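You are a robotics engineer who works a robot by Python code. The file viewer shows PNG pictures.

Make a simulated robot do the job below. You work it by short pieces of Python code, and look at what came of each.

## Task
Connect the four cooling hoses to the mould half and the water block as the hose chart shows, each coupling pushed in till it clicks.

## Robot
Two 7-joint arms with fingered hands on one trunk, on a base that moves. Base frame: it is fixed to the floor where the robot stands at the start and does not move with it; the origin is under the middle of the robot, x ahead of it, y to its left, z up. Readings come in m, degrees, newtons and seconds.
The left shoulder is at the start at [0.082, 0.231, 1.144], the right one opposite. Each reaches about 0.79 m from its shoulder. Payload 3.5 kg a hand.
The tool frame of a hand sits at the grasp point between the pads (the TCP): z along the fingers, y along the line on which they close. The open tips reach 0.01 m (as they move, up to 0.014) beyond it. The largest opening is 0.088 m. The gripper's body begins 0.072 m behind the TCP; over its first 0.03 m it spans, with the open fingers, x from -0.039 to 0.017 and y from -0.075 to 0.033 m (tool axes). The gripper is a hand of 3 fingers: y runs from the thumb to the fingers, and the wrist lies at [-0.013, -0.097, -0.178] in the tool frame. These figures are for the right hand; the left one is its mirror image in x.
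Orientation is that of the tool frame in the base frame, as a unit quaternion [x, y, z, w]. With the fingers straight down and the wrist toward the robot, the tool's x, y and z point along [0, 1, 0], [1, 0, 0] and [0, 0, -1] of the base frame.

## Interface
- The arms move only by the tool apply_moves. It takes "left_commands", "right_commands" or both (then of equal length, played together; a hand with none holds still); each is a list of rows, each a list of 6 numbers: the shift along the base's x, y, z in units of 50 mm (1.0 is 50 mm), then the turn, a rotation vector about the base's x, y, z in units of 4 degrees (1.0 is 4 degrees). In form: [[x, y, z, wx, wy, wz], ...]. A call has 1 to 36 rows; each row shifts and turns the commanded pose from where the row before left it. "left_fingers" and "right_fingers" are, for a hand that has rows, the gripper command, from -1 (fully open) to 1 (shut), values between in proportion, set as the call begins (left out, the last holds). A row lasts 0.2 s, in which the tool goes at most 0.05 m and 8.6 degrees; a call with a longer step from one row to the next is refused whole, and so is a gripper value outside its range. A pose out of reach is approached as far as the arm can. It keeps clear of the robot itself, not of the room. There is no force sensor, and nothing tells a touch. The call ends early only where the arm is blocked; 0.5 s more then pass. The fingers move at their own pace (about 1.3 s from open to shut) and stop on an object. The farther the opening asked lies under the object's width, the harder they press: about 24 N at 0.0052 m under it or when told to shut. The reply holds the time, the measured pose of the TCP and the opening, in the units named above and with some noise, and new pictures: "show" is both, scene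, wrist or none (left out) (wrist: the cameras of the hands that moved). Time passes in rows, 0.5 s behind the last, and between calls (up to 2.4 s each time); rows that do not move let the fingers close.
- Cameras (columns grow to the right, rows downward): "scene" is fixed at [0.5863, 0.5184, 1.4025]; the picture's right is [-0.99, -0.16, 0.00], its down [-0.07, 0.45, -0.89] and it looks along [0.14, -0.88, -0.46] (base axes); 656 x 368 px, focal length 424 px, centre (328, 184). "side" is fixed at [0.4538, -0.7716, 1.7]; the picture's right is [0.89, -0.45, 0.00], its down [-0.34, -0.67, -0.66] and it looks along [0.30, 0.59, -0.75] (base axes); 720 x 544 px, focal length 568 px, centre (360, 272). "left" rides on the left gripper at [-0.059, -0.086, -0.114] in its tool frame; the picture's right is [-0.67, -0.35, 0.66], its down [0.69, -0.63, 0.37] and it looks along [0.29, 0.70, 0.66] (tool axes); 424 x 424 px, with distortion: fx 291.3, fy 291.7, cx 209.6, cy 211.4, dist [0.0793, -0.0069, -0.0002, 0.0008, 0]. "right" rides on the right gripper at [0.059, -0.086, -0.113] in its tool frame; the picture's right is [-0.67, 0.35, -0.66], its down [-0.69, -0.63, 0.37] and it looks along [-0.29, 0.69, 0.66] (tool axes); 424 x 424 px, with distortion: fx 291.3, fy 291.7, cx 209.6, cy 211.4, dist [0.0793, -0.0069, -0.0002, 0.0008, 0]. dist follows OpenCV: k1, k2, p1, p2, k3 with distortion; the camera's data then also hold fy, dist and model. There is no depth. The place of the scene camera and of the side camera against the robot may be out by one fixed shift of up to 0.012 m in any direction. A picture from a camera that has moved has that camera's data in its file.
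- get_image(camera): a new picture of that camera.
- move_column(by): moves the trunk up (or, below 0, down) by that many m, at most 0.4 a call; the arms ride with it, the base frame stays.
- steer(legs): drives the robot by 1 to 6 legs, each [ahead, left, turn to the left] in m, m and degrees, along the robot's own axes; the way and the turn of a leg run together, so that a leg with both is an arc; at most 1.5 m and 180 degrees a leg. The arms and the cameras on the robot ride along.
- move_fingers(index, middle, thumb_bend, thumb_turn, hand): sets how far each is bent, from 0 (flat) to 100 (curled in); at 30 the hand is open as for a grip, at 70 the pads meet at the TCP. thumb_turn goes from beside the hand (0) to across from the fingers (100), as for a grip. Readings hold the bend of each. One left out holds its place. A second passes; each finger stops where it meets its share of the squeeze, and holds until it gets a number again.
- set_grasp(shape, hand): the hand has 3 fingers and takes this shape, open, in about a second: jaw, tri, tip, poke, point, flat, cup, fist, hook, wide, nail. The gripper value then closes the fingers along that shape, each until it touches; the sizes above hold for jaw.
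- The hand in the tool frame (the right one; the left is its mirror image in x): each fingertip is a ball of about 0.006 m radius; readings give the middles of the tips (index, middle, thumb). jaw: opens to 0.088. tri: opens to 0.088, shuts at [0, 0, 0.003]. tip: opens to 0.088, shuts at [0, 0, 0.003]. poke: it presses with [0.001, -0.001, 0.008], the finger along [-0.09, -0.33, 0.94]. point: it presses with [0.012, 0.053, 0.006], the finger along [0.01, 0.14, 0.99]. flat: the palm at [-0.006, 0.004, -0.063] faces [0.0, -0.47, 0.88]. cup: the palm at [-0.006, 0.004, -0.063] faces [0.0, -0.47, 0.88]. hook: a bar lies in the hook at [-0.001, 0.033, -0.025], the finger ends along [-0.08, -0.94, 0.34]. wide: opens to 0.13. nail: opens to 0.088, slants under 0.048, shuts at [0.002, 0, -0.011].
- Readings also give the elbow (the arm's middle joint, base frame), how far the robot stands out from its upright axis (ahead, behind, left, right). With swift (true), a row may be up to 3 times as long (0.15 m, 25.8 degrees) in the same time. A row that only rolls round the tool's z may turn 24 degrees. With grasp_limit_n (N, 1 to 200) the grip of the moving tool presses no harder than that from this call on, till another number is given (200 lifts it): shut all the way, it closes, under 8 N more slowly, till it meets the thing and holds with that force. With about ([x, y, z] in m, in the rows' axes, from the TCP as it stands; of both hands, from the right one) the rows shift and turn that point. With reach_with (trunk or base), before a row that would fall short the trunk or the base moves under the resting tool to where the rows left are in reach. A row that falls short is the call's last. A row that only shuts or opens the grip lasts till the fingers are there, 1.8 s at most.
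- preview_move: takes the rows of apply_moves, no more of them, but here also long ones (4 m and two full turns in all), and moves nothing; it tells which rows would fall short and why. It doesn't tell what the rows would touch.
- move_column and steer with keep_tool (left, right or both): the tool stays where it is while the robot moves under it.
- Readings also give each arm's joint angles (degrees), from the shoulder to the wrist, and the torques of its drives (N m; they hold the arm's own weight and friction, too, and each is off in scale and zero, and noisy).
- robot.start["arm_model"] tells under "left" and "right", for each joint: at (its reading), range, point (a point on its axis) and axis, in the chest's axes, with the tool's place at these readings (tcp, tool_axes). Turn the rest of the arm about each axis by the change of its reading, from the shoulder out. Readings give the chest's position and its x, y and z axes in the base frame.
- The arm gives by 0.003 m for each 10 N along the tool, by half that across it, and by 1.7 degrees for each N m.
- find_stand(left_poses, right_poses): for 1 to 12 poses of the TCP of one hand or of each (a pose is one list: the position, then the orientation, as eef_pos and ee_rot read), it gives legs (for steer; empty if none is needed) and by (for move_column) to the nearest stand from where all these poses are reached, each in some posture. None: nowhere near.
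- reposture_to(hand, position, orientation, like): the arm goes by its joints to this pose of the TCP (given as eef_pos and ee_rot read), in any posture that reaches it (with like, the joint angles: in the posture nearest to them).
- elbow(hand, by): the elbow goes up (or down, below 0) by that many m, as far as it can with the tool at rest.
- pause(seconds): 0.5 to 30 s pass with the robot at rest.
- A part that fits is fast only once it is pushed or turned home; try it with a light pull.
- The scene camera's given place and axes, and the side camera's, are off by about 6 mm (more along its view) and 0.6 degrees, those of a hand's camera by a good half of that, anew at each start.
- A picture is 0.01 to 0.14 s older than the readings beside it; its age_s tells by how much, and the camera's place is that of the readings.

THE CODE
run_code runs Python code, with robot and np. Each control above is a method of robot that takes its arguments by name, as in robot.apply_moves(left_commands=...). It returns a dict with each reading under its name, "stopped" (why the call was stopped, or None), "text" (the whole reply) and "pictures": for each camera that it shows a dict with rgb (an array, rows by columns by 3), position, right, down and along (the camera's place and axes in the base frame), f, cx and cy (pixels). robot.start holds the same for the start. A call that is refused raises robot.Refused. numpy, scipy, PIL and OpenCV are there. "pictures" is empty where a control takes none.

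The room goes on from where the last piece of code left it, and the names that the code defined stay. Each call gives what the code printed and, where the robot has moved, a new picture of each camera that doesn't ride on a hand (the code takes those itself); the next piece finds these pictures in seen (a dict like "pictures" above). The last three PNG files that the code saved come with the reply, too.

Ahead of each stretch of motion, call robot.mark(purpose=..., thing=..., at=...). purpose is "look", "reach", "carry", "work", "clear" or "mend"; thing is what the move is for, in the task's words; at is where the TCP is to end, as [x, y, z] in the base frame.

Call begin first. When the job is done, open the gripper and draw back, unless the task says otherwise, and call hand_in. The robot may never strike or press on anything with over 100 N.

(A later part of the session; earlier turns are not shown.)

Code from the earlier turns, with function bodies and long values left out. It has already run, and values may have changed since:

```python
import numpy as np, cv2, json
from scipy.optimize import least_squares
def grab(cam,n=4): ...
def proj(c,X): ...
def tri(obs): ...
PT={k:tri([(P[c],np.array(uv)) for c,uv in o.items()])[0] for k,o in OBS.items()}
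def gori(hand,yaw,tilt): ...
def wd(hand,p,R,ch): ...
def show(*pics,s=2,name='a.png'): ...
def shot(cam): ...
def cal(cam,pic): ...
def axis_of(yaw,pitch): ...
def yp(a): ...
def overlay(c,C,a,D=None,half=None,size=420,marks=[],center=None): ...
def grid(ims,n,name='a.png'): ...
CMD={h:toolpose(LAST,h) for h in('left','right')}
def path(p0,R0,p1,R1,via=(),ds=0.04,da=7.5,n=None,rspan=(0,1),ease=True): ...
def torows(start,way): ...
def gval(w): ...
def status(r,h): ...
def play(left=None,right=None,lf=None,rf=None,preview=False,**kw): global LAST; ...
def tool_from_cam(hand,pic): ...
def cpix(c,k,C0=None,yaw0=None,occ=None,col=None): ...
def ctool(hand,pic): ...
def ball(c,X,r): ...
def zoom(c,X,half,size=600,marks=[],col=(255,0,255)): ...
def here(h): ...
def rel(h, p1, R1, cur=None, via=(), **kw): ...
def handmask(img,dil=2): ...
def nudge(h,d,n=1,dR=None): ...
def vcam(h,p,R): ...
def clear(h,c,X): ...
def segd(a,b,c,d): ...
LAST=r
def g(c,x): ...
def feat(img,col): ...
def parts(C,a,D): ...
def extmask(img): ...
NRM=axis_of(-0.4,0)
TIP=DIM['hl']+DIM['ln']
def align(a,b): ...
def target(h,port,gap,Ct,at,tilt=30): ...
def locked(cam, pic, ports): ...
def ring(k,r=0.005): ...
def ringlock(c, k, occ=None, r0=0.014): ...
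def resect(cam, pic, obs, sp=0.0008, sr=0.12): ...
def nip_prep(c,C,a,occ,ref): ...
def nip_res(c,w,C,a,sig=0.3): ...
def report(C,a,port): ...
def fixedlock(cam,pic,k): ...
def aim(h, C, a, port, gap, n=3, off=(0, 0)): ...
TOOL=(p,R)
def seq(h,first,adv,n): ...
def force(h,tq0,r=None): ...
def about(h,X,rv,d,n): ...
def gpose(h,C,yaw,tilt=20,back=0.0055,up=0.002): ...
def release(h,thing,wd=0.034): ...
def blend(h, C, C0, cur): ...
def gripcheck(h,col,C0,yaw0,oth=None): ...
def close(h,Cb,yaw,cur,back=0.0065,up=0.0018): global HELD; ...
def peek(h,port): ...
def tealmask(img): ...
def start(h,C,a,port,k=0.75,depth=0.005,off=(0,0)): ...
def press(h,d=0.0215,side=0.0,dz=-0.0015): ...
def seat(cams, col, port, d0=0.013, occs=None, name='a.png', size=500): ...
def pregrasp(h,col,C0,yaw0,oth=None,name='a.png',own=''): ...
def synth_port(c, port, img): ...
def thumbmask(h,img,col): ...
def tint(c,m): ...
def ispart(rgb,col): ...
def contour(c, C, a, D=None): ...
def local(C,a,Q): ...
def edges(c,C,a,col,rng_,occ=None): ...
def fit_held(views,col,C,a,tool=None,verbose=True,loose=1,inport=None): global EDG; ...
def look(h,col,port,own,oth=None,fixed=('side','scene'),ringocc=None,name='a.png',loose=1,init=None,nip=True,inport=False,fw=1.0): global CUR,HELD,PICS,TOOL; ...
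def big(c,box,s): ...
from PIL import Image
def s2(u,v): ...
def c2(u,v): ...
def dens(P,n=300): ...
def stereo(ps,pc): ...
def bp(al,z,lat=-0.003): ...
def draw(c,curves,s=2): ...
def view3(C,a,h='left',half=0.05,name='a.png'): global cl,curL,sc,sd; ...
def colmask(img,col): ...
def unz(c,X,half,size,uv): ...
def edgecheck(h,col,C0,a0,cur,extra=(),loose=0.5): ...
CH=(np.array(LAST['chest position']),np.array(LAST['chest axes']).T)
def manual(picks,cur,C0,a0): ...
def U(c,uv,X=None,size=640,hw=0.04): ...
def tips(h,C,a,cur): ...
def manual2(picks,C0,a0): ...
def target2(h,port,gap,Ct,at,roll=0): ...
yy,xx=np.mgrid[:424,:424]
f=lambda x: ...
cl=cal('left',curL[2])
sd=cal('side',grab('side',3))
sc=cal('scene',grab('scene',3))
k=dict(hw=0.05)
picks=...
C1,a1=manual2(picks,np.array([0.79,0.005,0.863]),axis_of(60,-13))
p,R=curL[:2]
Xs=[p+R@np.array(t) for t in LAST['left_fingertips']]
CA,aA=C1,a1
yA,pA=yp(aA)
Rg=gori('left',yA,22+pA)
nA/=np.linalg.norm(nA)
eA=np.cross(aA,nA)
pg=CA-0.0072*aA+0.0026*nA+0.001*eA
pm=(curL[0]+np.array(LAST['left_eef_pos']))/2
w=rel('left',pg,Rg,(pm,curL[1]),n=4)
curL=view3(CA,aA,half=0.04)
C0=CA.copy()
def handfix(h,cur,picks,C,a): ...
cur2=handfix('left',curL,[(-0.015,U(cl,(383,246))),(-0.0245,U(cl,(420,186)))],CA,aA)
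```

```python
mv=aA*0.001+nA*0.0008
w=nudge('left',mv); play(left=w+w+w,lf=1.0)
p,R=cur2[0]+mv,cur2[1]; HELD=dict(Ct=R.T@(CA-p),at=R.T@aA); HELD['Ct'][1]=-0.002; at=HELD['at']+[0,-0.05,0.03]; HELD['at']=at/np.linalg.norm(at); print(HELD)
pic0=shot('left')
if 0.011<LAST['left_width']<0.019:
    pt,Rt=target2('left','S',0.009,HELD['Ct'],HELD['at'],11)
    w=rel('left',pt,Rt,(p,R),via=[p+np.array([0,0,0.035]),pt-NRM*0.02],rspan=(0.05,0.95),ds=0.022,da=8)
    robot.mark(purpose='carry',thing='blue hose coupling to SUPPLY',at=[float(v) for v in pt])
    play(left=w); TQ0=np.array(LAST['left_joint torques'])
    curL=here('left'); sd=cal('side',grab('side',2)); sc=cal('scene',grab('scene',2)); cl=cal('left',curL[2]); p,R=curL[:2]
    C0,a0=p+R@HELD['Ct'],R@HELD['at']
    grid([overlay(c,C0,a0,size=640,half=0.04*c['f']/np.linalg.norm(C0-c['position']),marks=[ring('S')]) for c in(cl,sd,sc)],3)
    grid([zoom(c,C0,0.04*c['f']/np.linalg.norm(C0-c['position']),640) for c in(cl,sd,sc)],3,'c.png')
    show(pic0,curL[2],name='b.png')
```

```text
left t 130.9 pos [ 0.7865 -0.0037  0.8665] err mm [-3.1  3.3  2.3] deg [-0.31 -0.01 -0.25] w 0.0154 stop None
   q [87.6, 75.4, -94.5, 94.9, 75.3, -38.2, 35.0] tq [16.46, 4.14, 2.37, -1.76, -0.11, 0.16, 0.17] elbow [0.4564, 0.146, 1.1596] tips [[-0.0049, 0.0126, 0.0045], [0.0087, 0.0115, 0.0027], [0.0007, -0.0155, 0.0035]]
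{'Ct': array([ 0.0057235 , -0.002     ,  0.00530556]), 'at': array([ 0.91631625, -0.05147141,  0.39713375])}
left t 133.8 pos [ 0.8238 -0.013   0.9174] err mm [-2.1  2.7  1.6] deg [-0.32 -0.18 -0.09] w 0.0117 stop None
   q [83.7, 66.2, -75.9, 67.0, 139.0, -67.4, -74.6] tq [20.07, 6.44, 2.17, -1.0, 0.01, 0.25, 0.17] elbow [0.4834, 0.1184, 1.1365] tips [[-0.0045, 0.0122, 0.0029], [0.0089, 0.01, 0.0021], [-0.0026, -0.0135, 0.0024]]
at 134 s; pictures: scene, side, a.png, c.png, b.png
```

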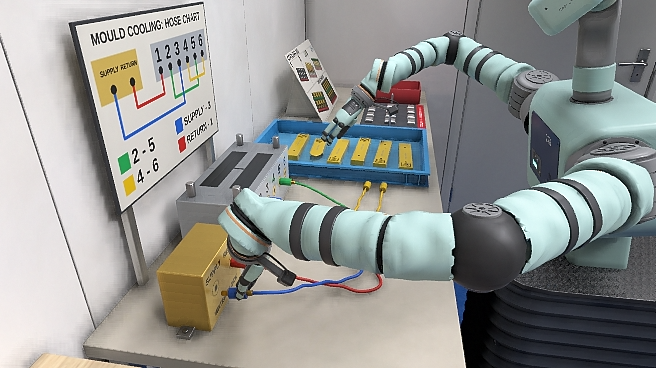

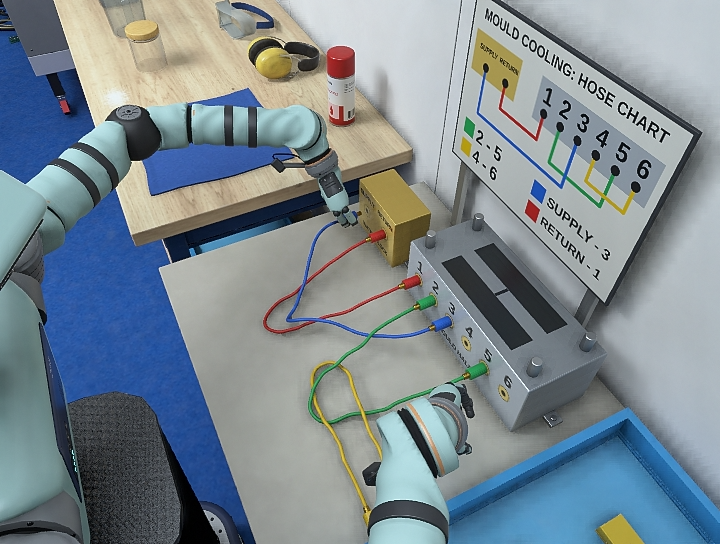

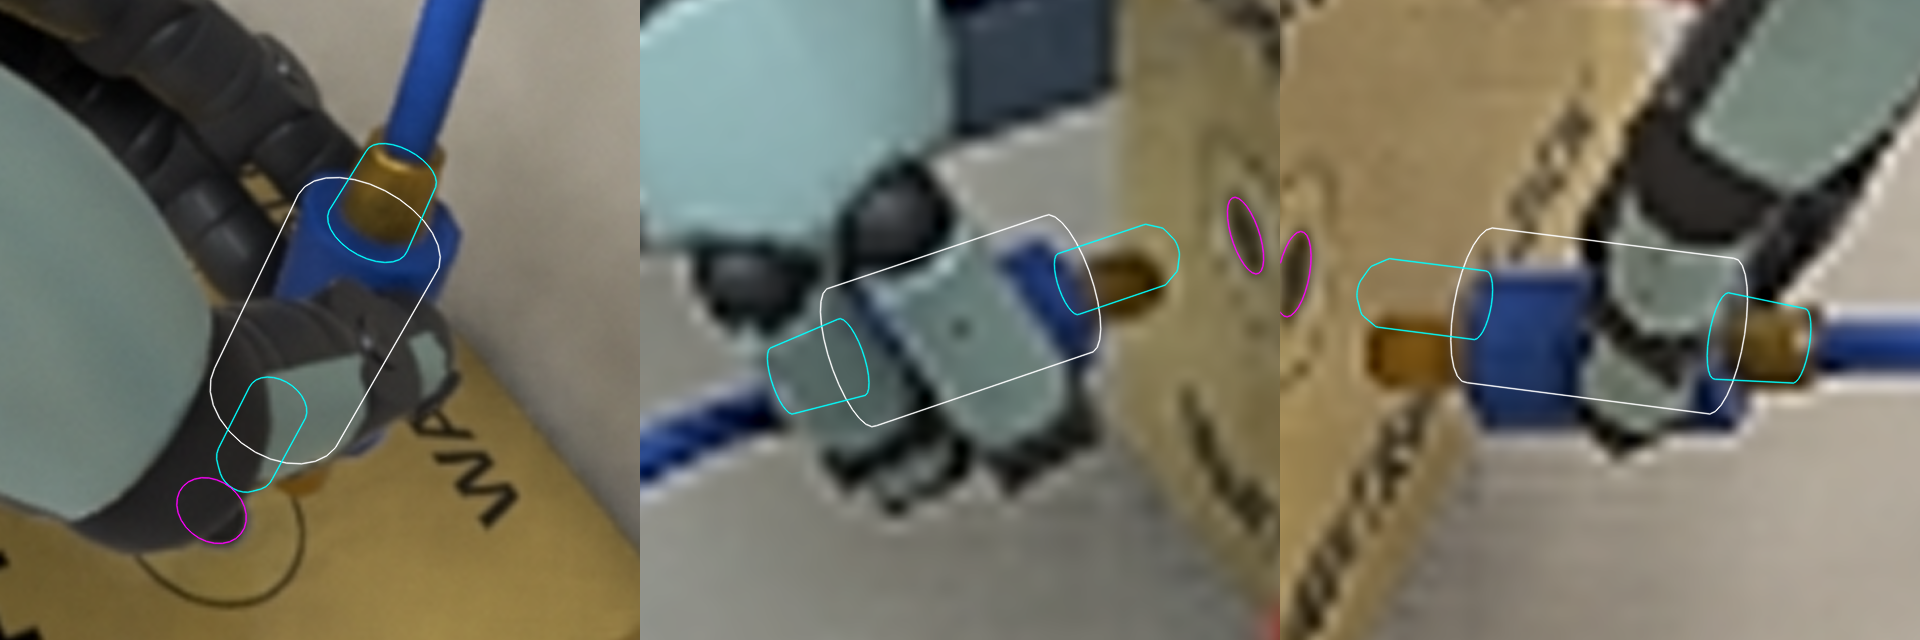

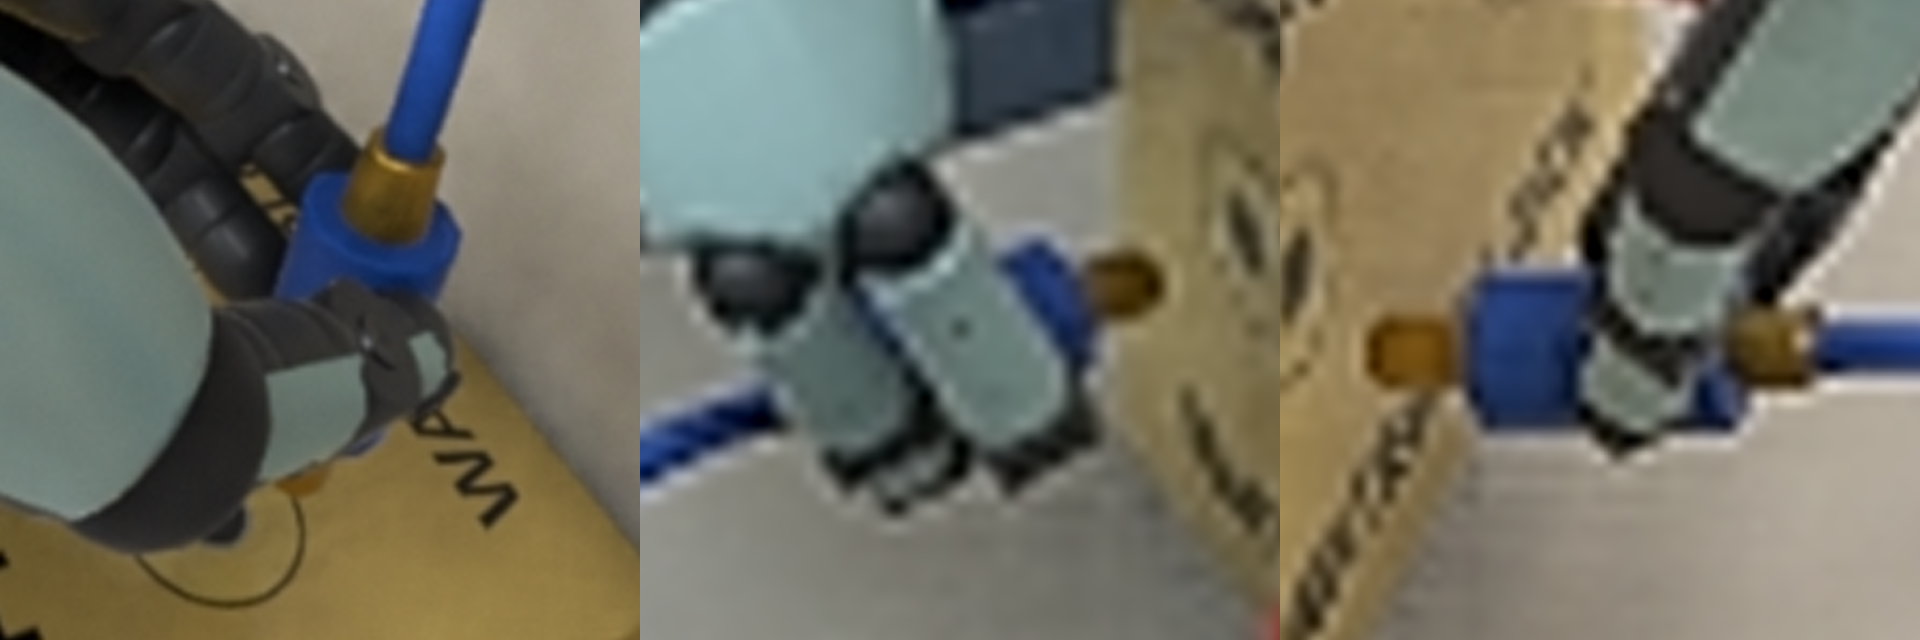

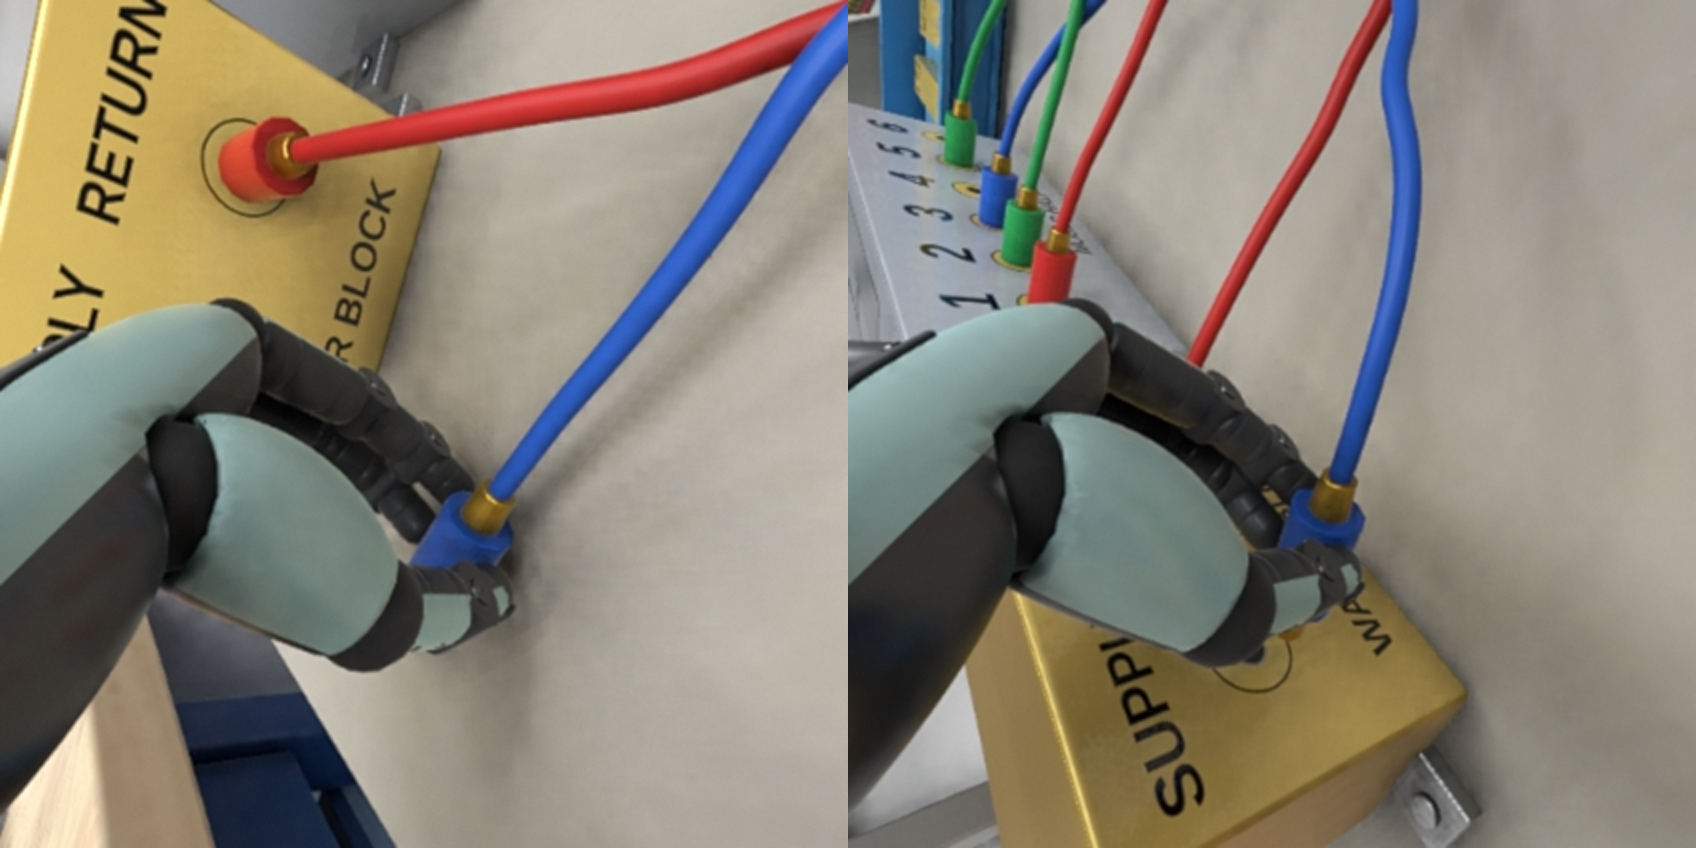

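```python
picks=[(cl,-0.015,U(cl,(385,222)),0.5),(cl,-0.0245,U(cl,(409,150)),0.5),(cl,0.027,U(cl,(303,465)),0.3),(sd,0.027,U(sd,(497,285)),1),(sc,0.027,U(sc,(112,352)),1),(sc,-0.0245,U(sc,(525,347)),1)]
C1,a1=manual2(picks,C0,a0); report(C1,a1,'S')
occS=(yy<318)|((xx<206)&(yy<337))
C,a=look('left','blue','S','',None,ringocc=occS,init=(C1,a1),name='b.png')
dev=np.linalg.norm(C+TIP*a-C1-TIP*a1); print('dev',dev)
if dev<0.002:
    aa=a*0.9+NRM*0.1; aa/=np.linalg.norm(aa); Cq=C+TIP*(a-aa)
    w=aim('left',Cq,aa,'S',0.003,n=3)
    robot.mark(purpose='carry',thing='blue hose coupling to SUPPLY (line up)',at=[float(v) for v in w[-1][0]])
    play(left=w); TQ0=np.array(LAST['left_joint torques'])
    C,a=look('left','blue','S','',None,ringocc=(yy<318)|((xx<206)&(yy<337)))
```

```text
[830.   -9.7 911.7   4.2  -4.6] [-0.1 -0.4 -0.1  0.5 -0.4 -0.1 -0.3 -0.4 -0.1 -0.1  0.4  0.2 -0.2  0.2
 -1.2  0.5 -0.9]
nipple tip from port S: ahead -10.6 left 4.9 up -6.1 mm; yaw 4.6 pitch -4.6
ring S 27 [ 0.32  0.27 13.19]
left resect [ 0.05 -0.24  0.09] [ 0.02  0.   -0.  ] res px [ 0.   -0.01]
shifts px [-0.06 -0.13  0.72  0.46 -0.22  0.11] sd [0.4  0.31 0.41 0.31 0.34] edges [102]
nipple tip from port S: ahead -11.6 left 7.9 up -4.1 mm; yaw 9.7 pitch -3.0
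in tool [ 3.  -2.6  7.1] was [ 5.7 -2.   5.3] axis [ 0.858 -0.201  0.472] was [ 0.916 -0.051  0.397]
dev 0.0037884461331798348
at 135 s; pictures: b.png
```

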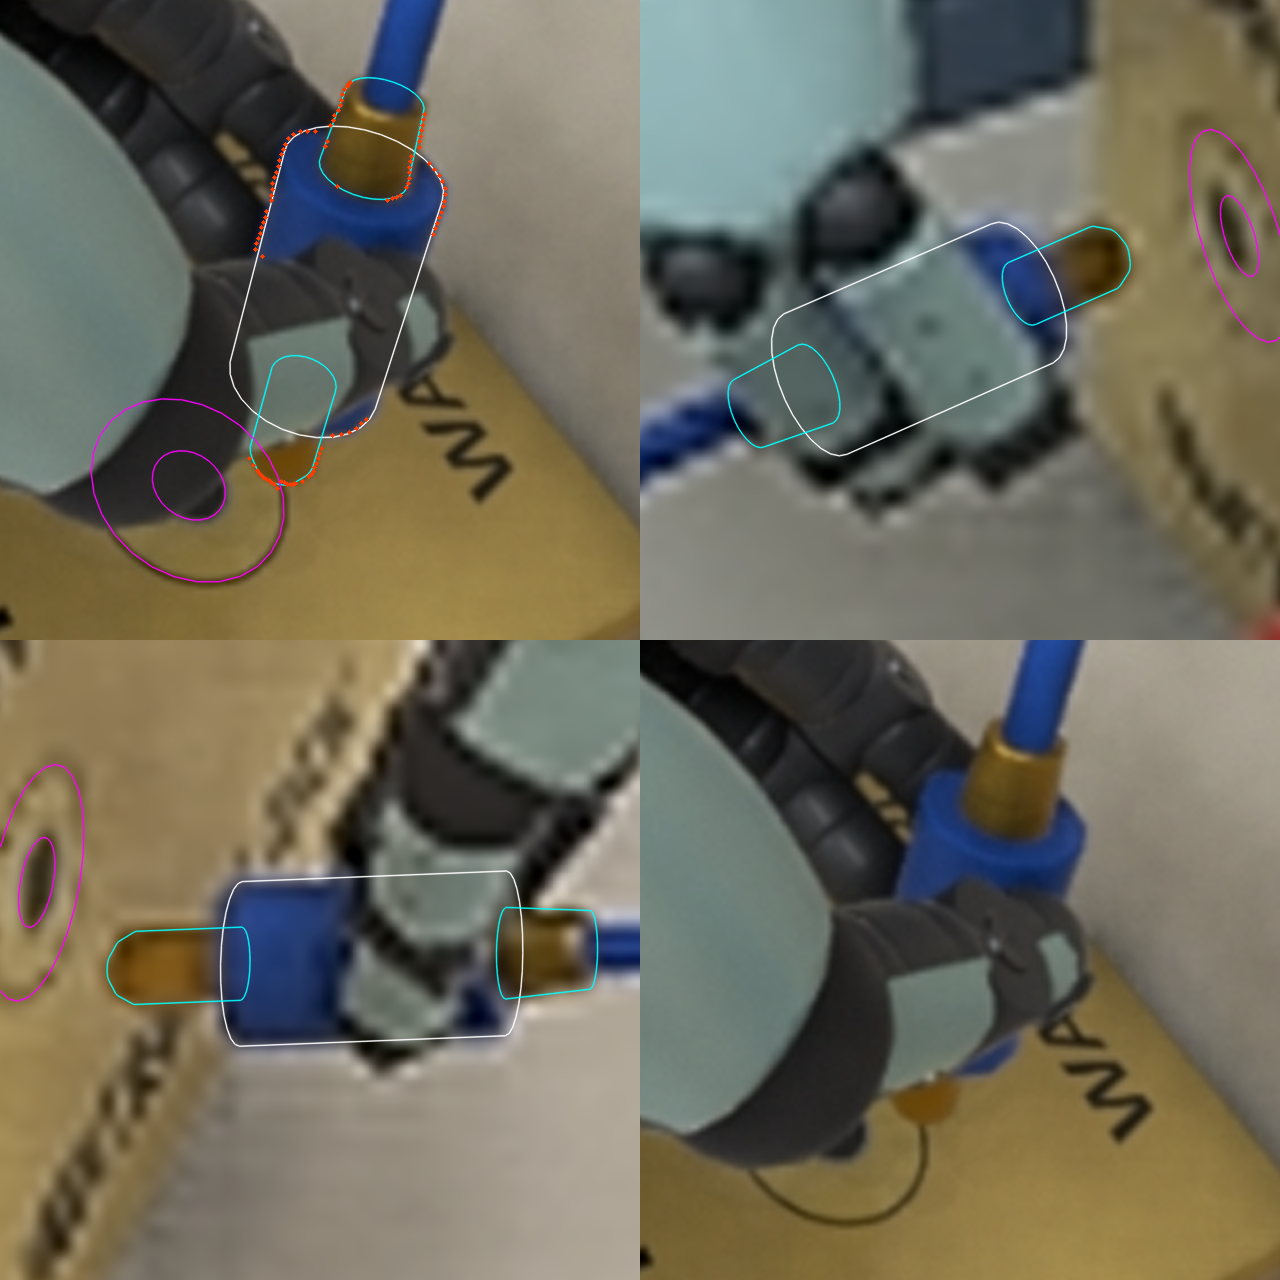

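```python
C1,a1=C,a
C,a=look('left','blue','S','',None,ringocc=occS,init=(C1,a1),name='b.png')
dev=np.linalg.norm(C+TIP*a-C1-TIP*a1); print('dev',dev,len(EDG[0]['Q']))
def tiperr(C,a,port):
    d=C+TIP*a-PT[port]; return d-NRM*(d@NRM),d@NRM
if dev<0.003 and len(EDG[0]['Q'])>60:
    aa=a*0.9+NRM*0.1; aa/=np.linalg.norm(aa); Cq=C+TIP*(a-aa)
    w=aim('left',Cq,aa,'S',0.003,n=3)
    robot.mark(purpose='carry',thing='blue hose coupling to SUPPLY (line up)',at=[float(v) for v in w[-1][0]])
    play(left=w); TQ0=np.array(LAST['left_joint torques'])
    C,a=look('left','blue','S','',None,ringocc=(yy<322)|((xx<215)&(yy<337)))
    e,g=tiperr(C,a,'S'); print(e,g)
    if np.linalg.norm(e)<0.0016 and len(EDG[0]['Q'])>60 and -0.005<g<-0.001:
        robot.mark(purpose='work',thing='push blue hose coupling into SUPPLY till it clicks',at=[float(v) for v in TOOL[0]+NRM*0.018])
        pc,Rc=CMD['left']; w=[(pc+NRM*d-e,Rc) for d in(0.0015,0.005,0.006-g)]
        play(left=w); F=force('left',TQ0); show(shot('left'),name='c.png')
```

```text
ring S 27 [ 0.32  0.27 13.19]
left resect [ 0.04 -0.24  0.09] [ 0.02  0.   -0.  ] res px [ 0.   -0.01]
shifts px [-0.08 -0.14  0.74  0.48 -0.2   0.17] sd [0.41 0.32 0.43 0.33 0.36] edges [97]
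nipple tip from port S: ahead -11.6 left 7.9 up -4.0 mm; yaw 9.6 pitch -3.0
in tool [ 3.  -2.7  7. ] was [ 3.  -2.6  7.1] axis [ 0.858 -0.201  0.472] was [ 0.858 -0.201  0.472]
dev 8.105786691754973e-05 97
left t 135.7 pos [ 0.8319 -0.0147  0.9186] err mm [-1.5  3.6  0.4] deg [ 0.2   0.35 -0.12] w 0.012 stop None
   q [82.6, 63.5, -72.5, 61.9, 142.3, -73.3, -84.2] tq [20.55, 5.88, 2.64, -0.64, 0.19, 0.16, 0.14] elbow [0.493, 0.1077, 1.1298] tips [[-0.0104, 0.0101, 0.0032], [0.0088, 0.0127, 0.0026], [0.0044, -0.0115, 0.0015]]
ring S 31 [-0.48  0.85 13.18]
left resect [ 0.78  0.04 -0.04] [-0.    0.05 -0.02] res px [0.02 0.  ]
shifts px [-0.25  0.87 -0.15  1.58  0.16  0.08] sd [0.47 0.58 0.57 0.87 0.94] edges [60]
nipple tip from port S: ahead -1.9 left -3.8 up -1.2 mm; yaw -4.3 pitch -0.8
in tool [ 2.8 -3.5  8.1] was [ 3.  -2.7  7. ] axis [ 0.878 -0.113  0.464] was [ 0.858 -0.201  0.472]
[-2.63204459e-05 -3.77006491e-03 -1.23927609e-03] -0.001947054362819728
at 136 s; pictures: scene, side, b.png, a.png
```

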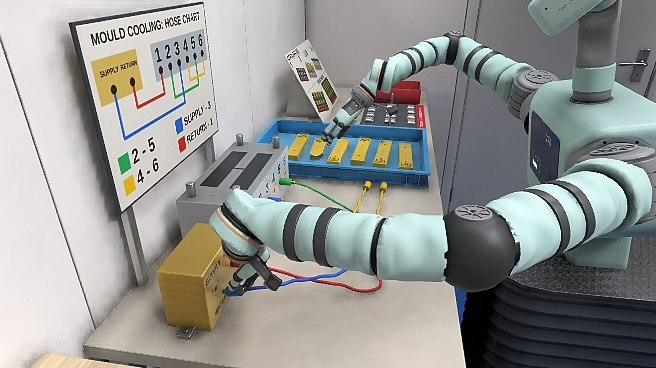

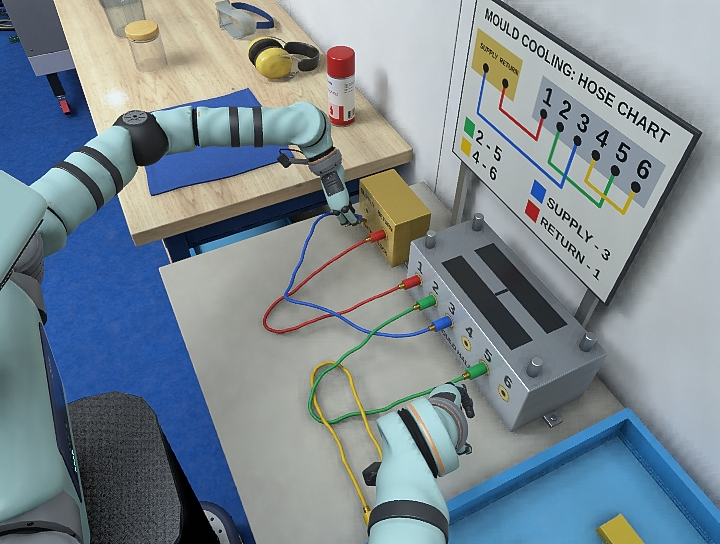

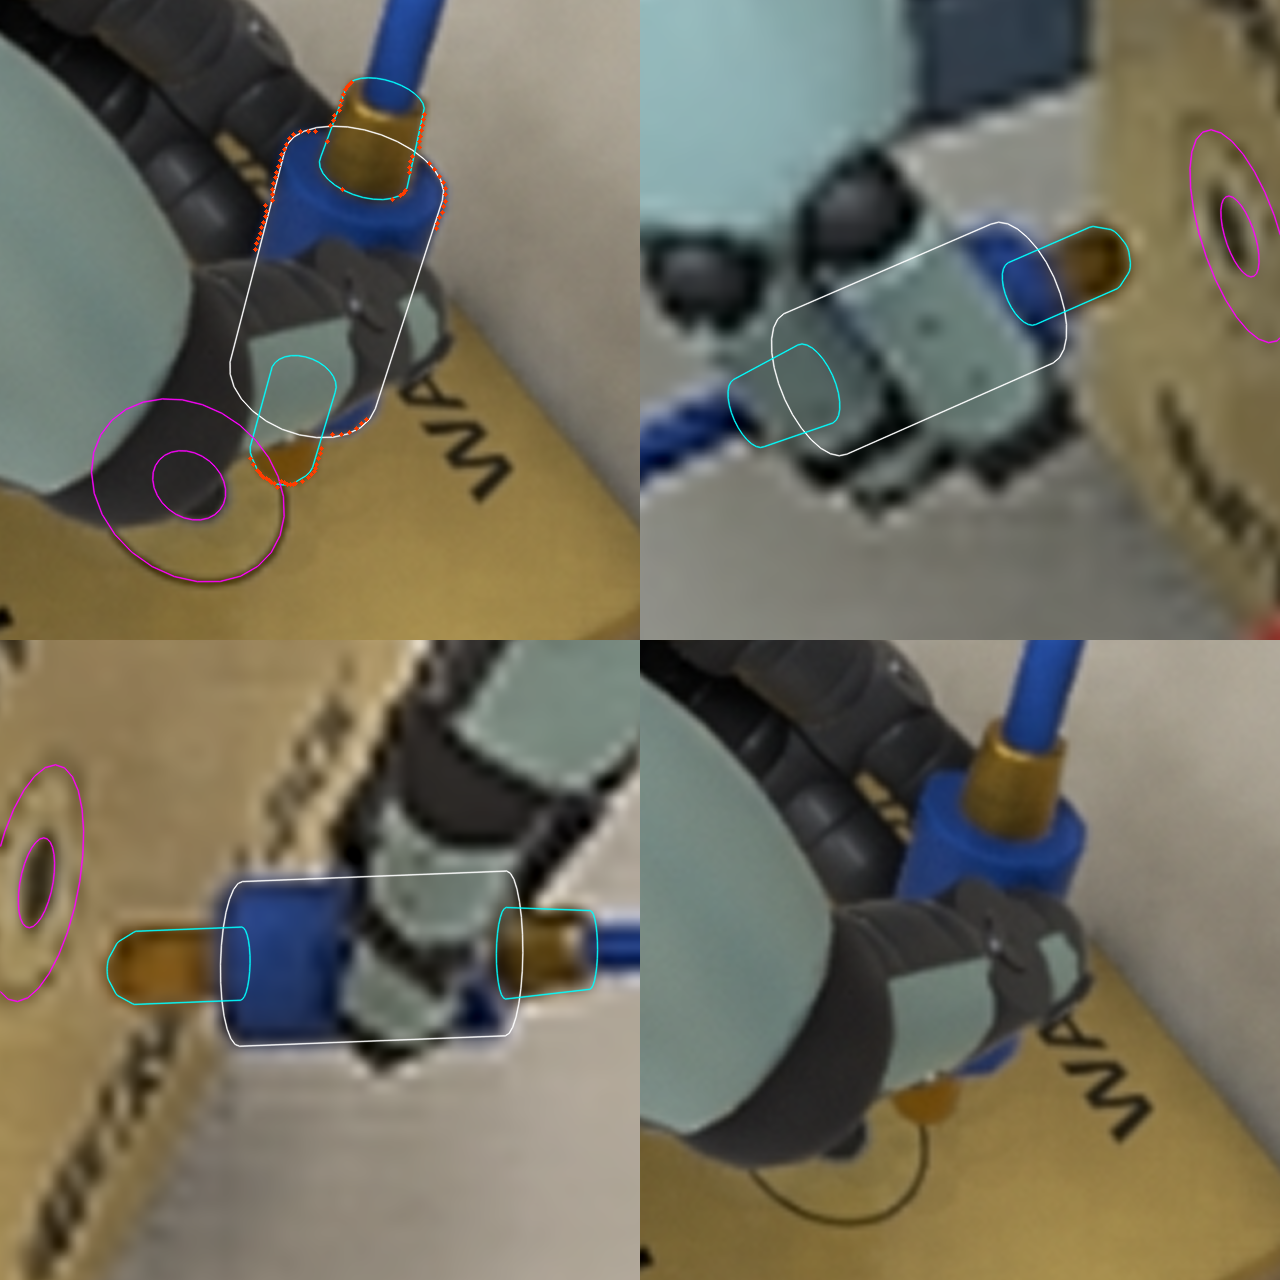

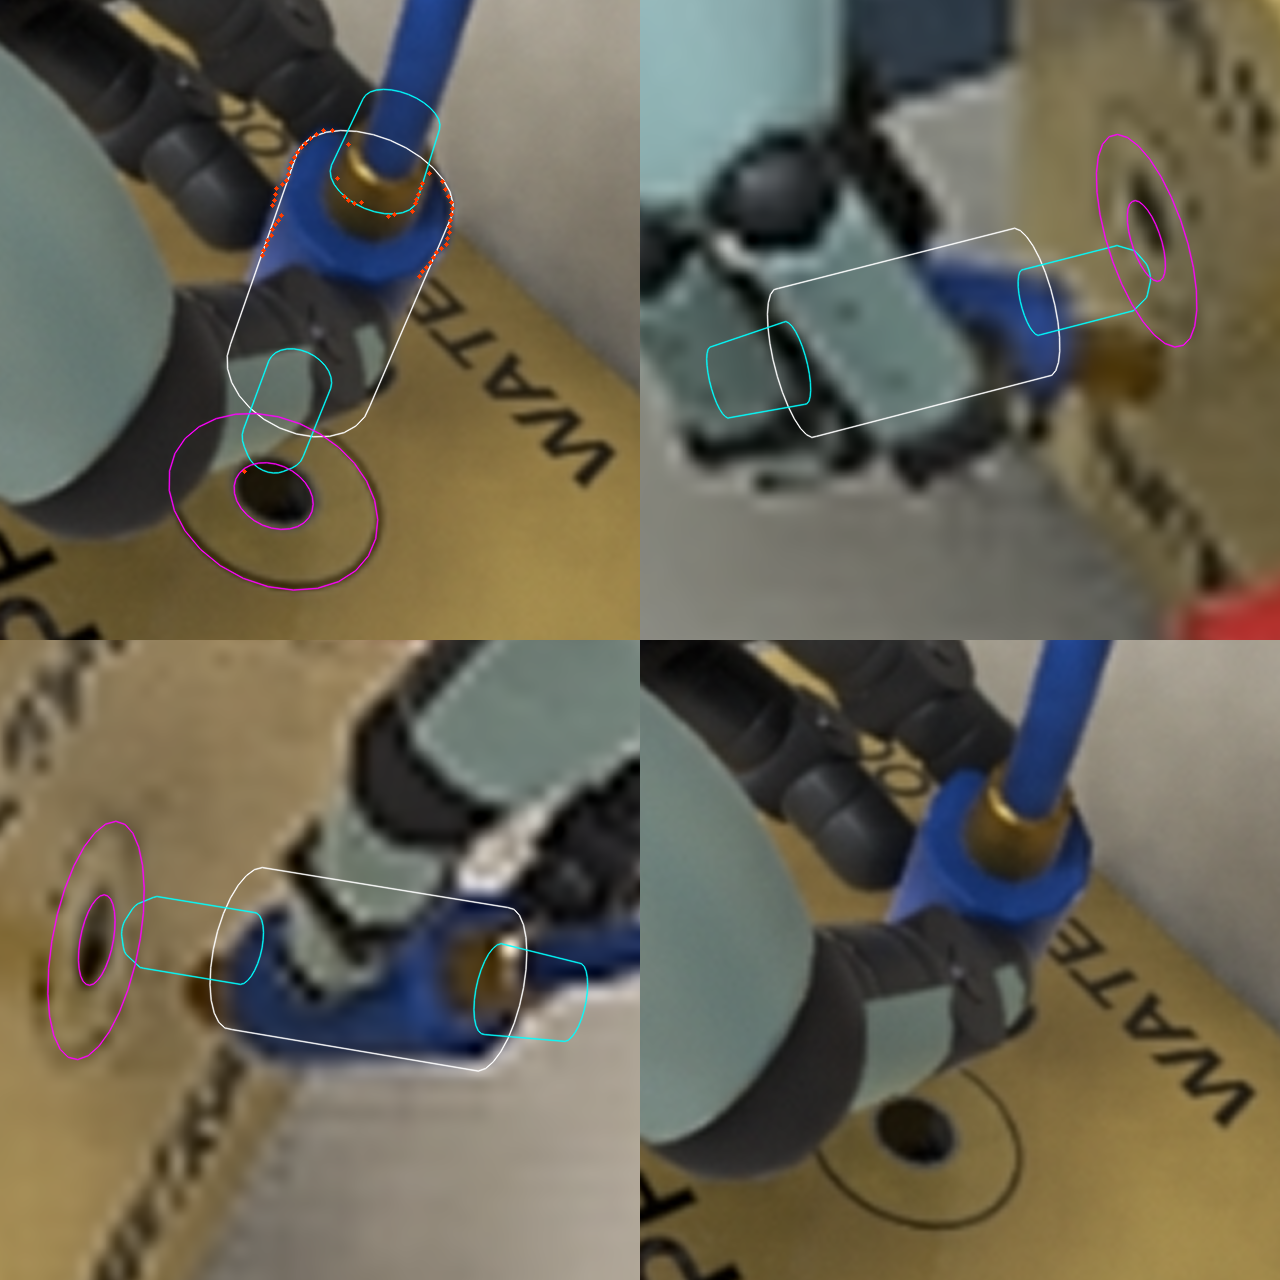

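```python
curL=here('left'); cl=cal('left',curL[2]); sd=cal('side',grab('side',4)); sc=cal('scene',grab('scene',4)); p,R=curL[:2]
C0=p+R@np.array([0.003,-0.002,0.009])
grid([zoom(c,C0,0.04*c['f']/np.linalg.norm(C0-c['position']),640) for c in(cl,sd,sc)],3,'c.png')
Image.fromarray(big(sd,(240,180,470,380),5)).save('a.png'); Image.fromarray(big(sc,(190,220,400,330),6)).save('b.png')
```

```text
at 138 s; pictures: c.png, a.png, b.png
```

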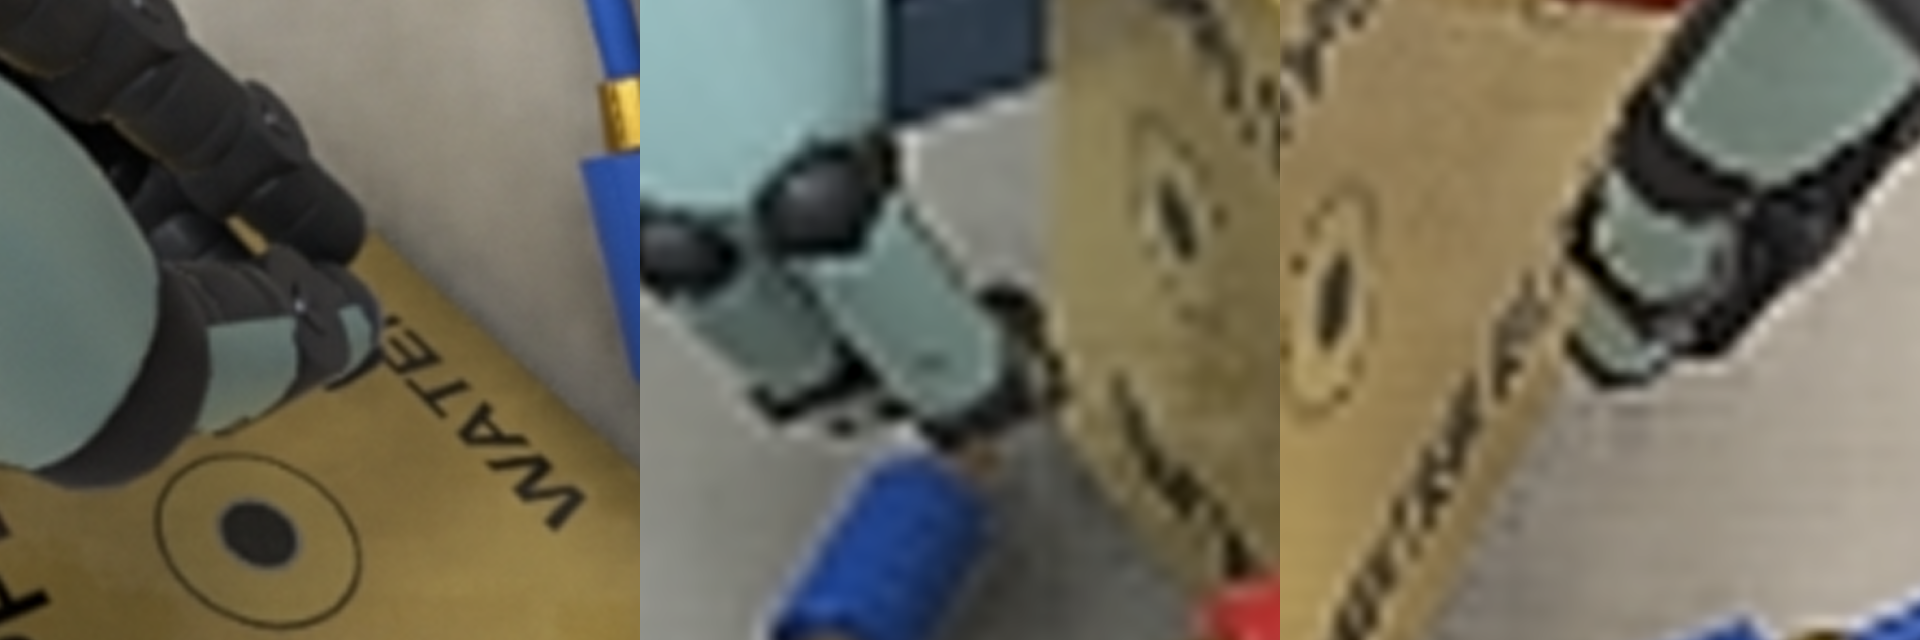

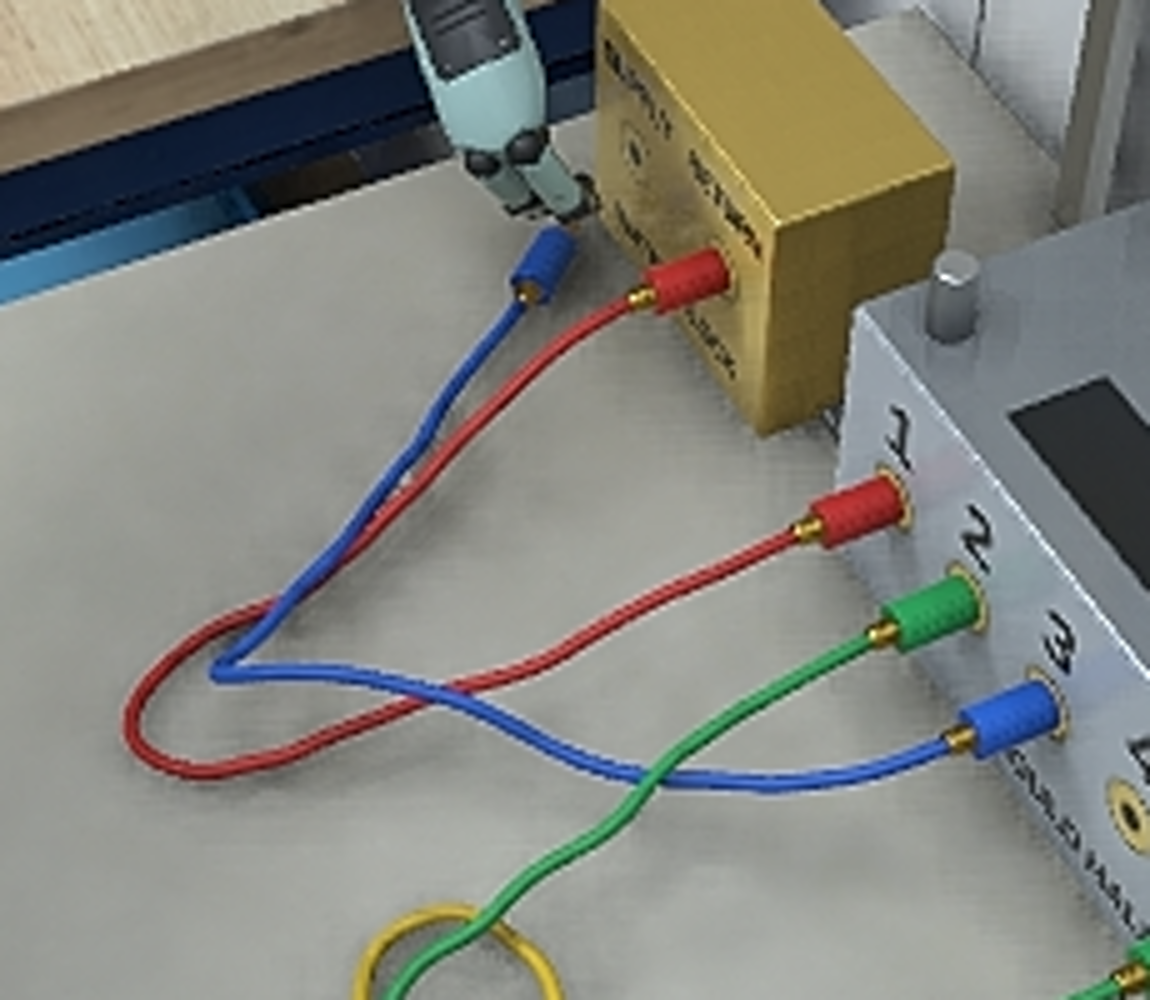

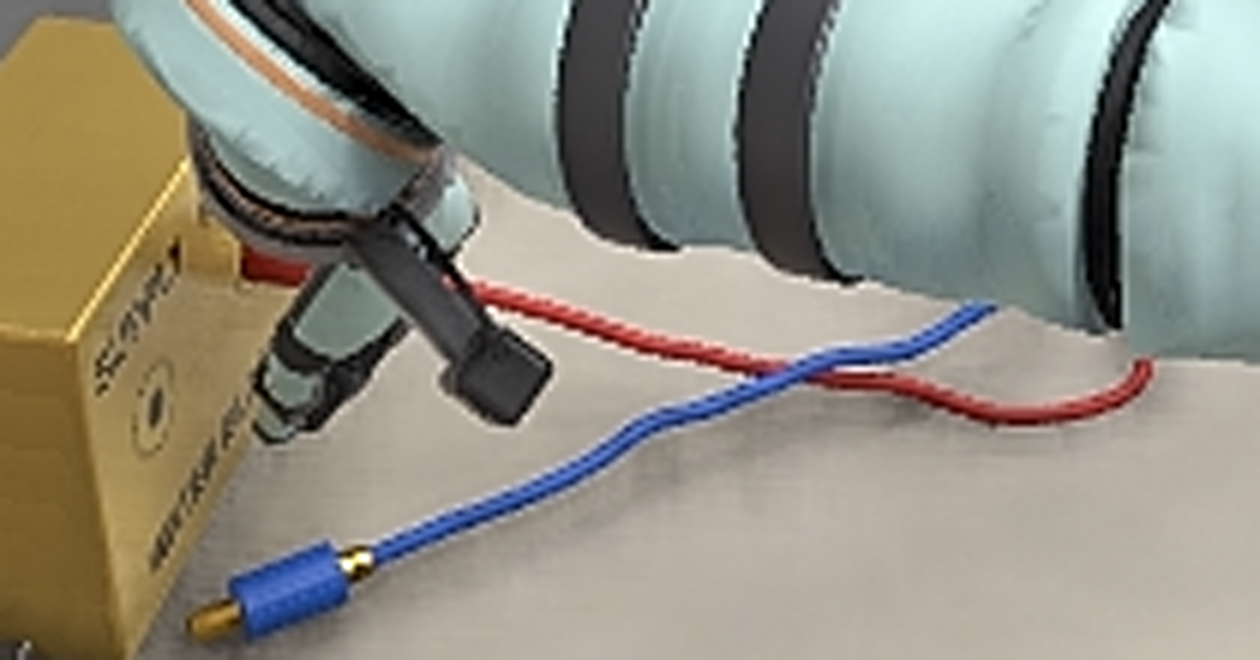

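```python
curL=here('left'); cl=cal('left',curL[2]); sd=cal('side',grab('side',4)); sc=cal('scene',grab('scene',4))
A0,r=tri([(sd,np.array([240+545/5,180+262/5])),(sc,np.array([190+288/6,220+590/6]))]); print(A0,r)
C0=A0.copy(); grid([zoom(c,C0,0.04*c['f']/np.linalg.norm(C0-c['position']),640) for c in(cl,sd,sc)],3,'c.png')
print({k:LAST[k] for k in['trunk travel left (down, up)','stands out','chest position','robot x, y, heading']})
```

```text
[ 0.83341841 -0.00378521  0.85955575] [array([-0.5,  0.4]), array([-0.7, -0.3])]
{'trunk travel left (down, up)': [-0.2, 0.255], 'stands out': [0.669, 0.235, 0.496, 0.542], 'chest position': [0.2037, -0.319, 1.1237], 'robot x, y, heading': [0.176, -0.3183, -0.3]}
at 138 s; pictures: c.png
```

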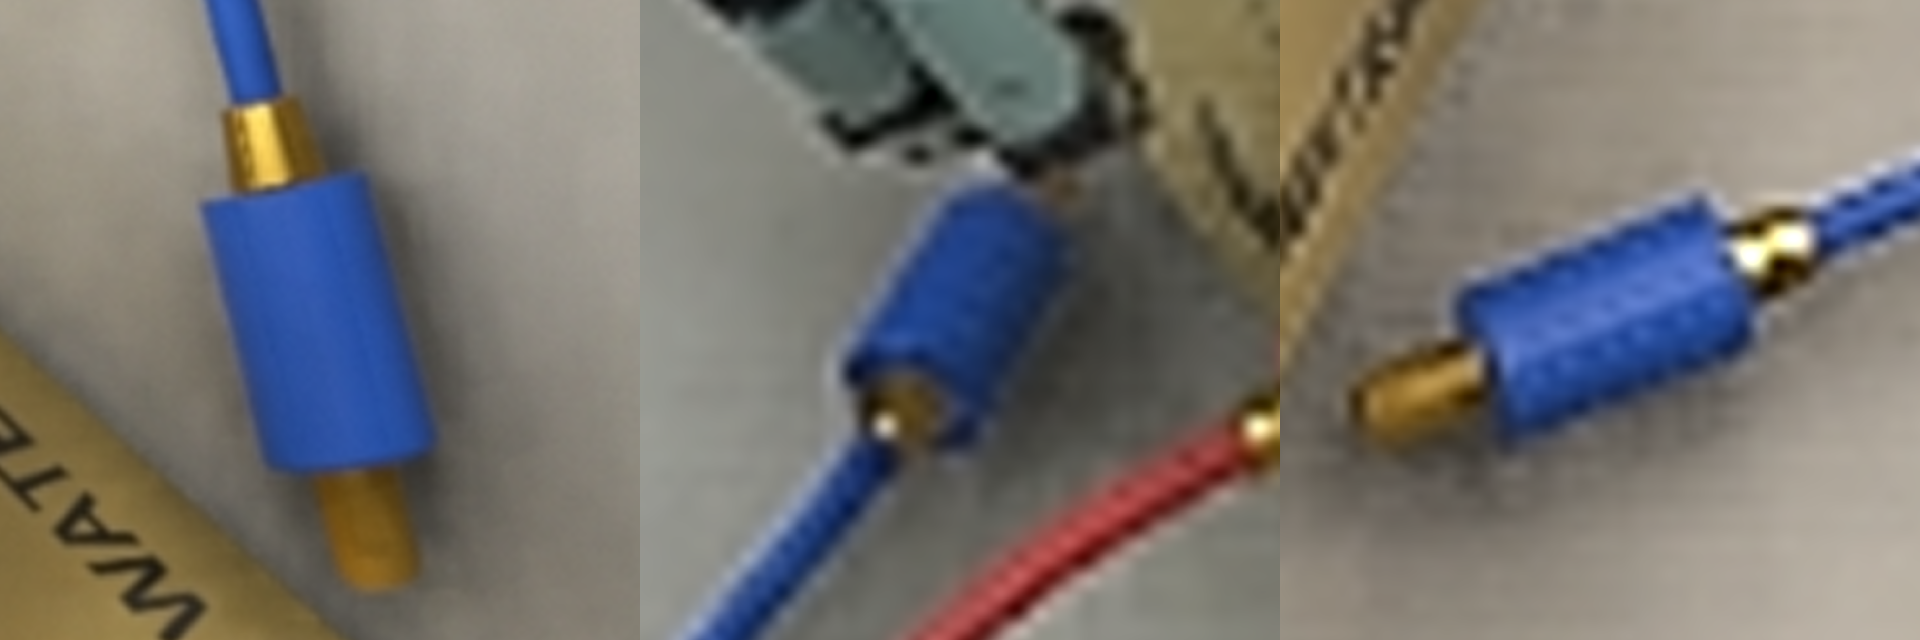

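```python
picks=[(cl,-0.015,U(cl,(285,188)),0.5),(cl,-0.0245,U(cl,(260,104)),0.5),(cl,0.015,U(cl,(352,455)),0.5),(cl,0.027,U(cl,(377,563)),0.5),(sd,-0.015,U(sd,(270,398)),1),(sc,0.015,U(sc,(200,372)),1),(sc,-0.015,U(sc,(448,264)),1),(sc,0.027,U(sc,(100,402)),1)]
C1,a1=manual2(picks,A0+[0,0,0.002],axis_of(35,-6))
grid([overlay(c,C1,a1,size=640,half=0.04*c['f']/np.linalg.norm(C1-c['position'])) for c in(cl,sd,sc)],3)
CA,aA=C1,a1; yA,pA=yp(aA); nA=np.cross(np.cross(aA,[0,0,1.]),aA); nA/=np.linalg.norm(nA); eA=np.cross(aA,nA)
Rg=gori('left',yA-7,22+pA); pg=CA-0.0118*aA+0.0016*nA+0.0005*eA; pre=pg-Rg[:,2]*0.016
print(pg,wd('left',pg,Rg,CH))
w=rel('left',pre,Rg,curL,via=[np.array([0.818,-0.015,0.905])],rspan=(0,0.85),da=8.2); print(len(w),np.round([x[0] for x in w],3))
r=play(left=w+[(w[-1][0]+pg-pre,w[-1][1])],preview=True)
```

```text
[833.   -3.8 860.5  39.   -1.9] [-0.2  0.1  0.2  0.4 -0.1 -0.4  0.2 -0.3 -0.2 -0.5 -0.1 -0.5 -0.2  0.
 -0.1  0.2 -0.1 -0.  -0.3  0.4  0.7]
[ 0.82416027 -0.01160242  0.86250971] 0.49950429129310625
9 [[ 0.832 -0.018  0.916]
 [ 0.829 -0.017  0.912]
 [ 0.826 -0.017  0.907]
 [ 0.824 -0.016  0.901]
 [ 0.823 -0.016  0.895]
 [ 0.822 -0.016  0.889]
 [ 0.822 -0.016  0.883]
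 [ 0.822 -0.015  0.878]
 [ 0.822 -0.015  0.875]]
every row is in reach
left fingertips at the last pose, as now bent (base frame): [[0.824, -0.016, 0.858], [0.836, -0.011, 0.863], [0.823, -0.005, 0.86]]
at 138 s; pictures: scene, side, a.png
```

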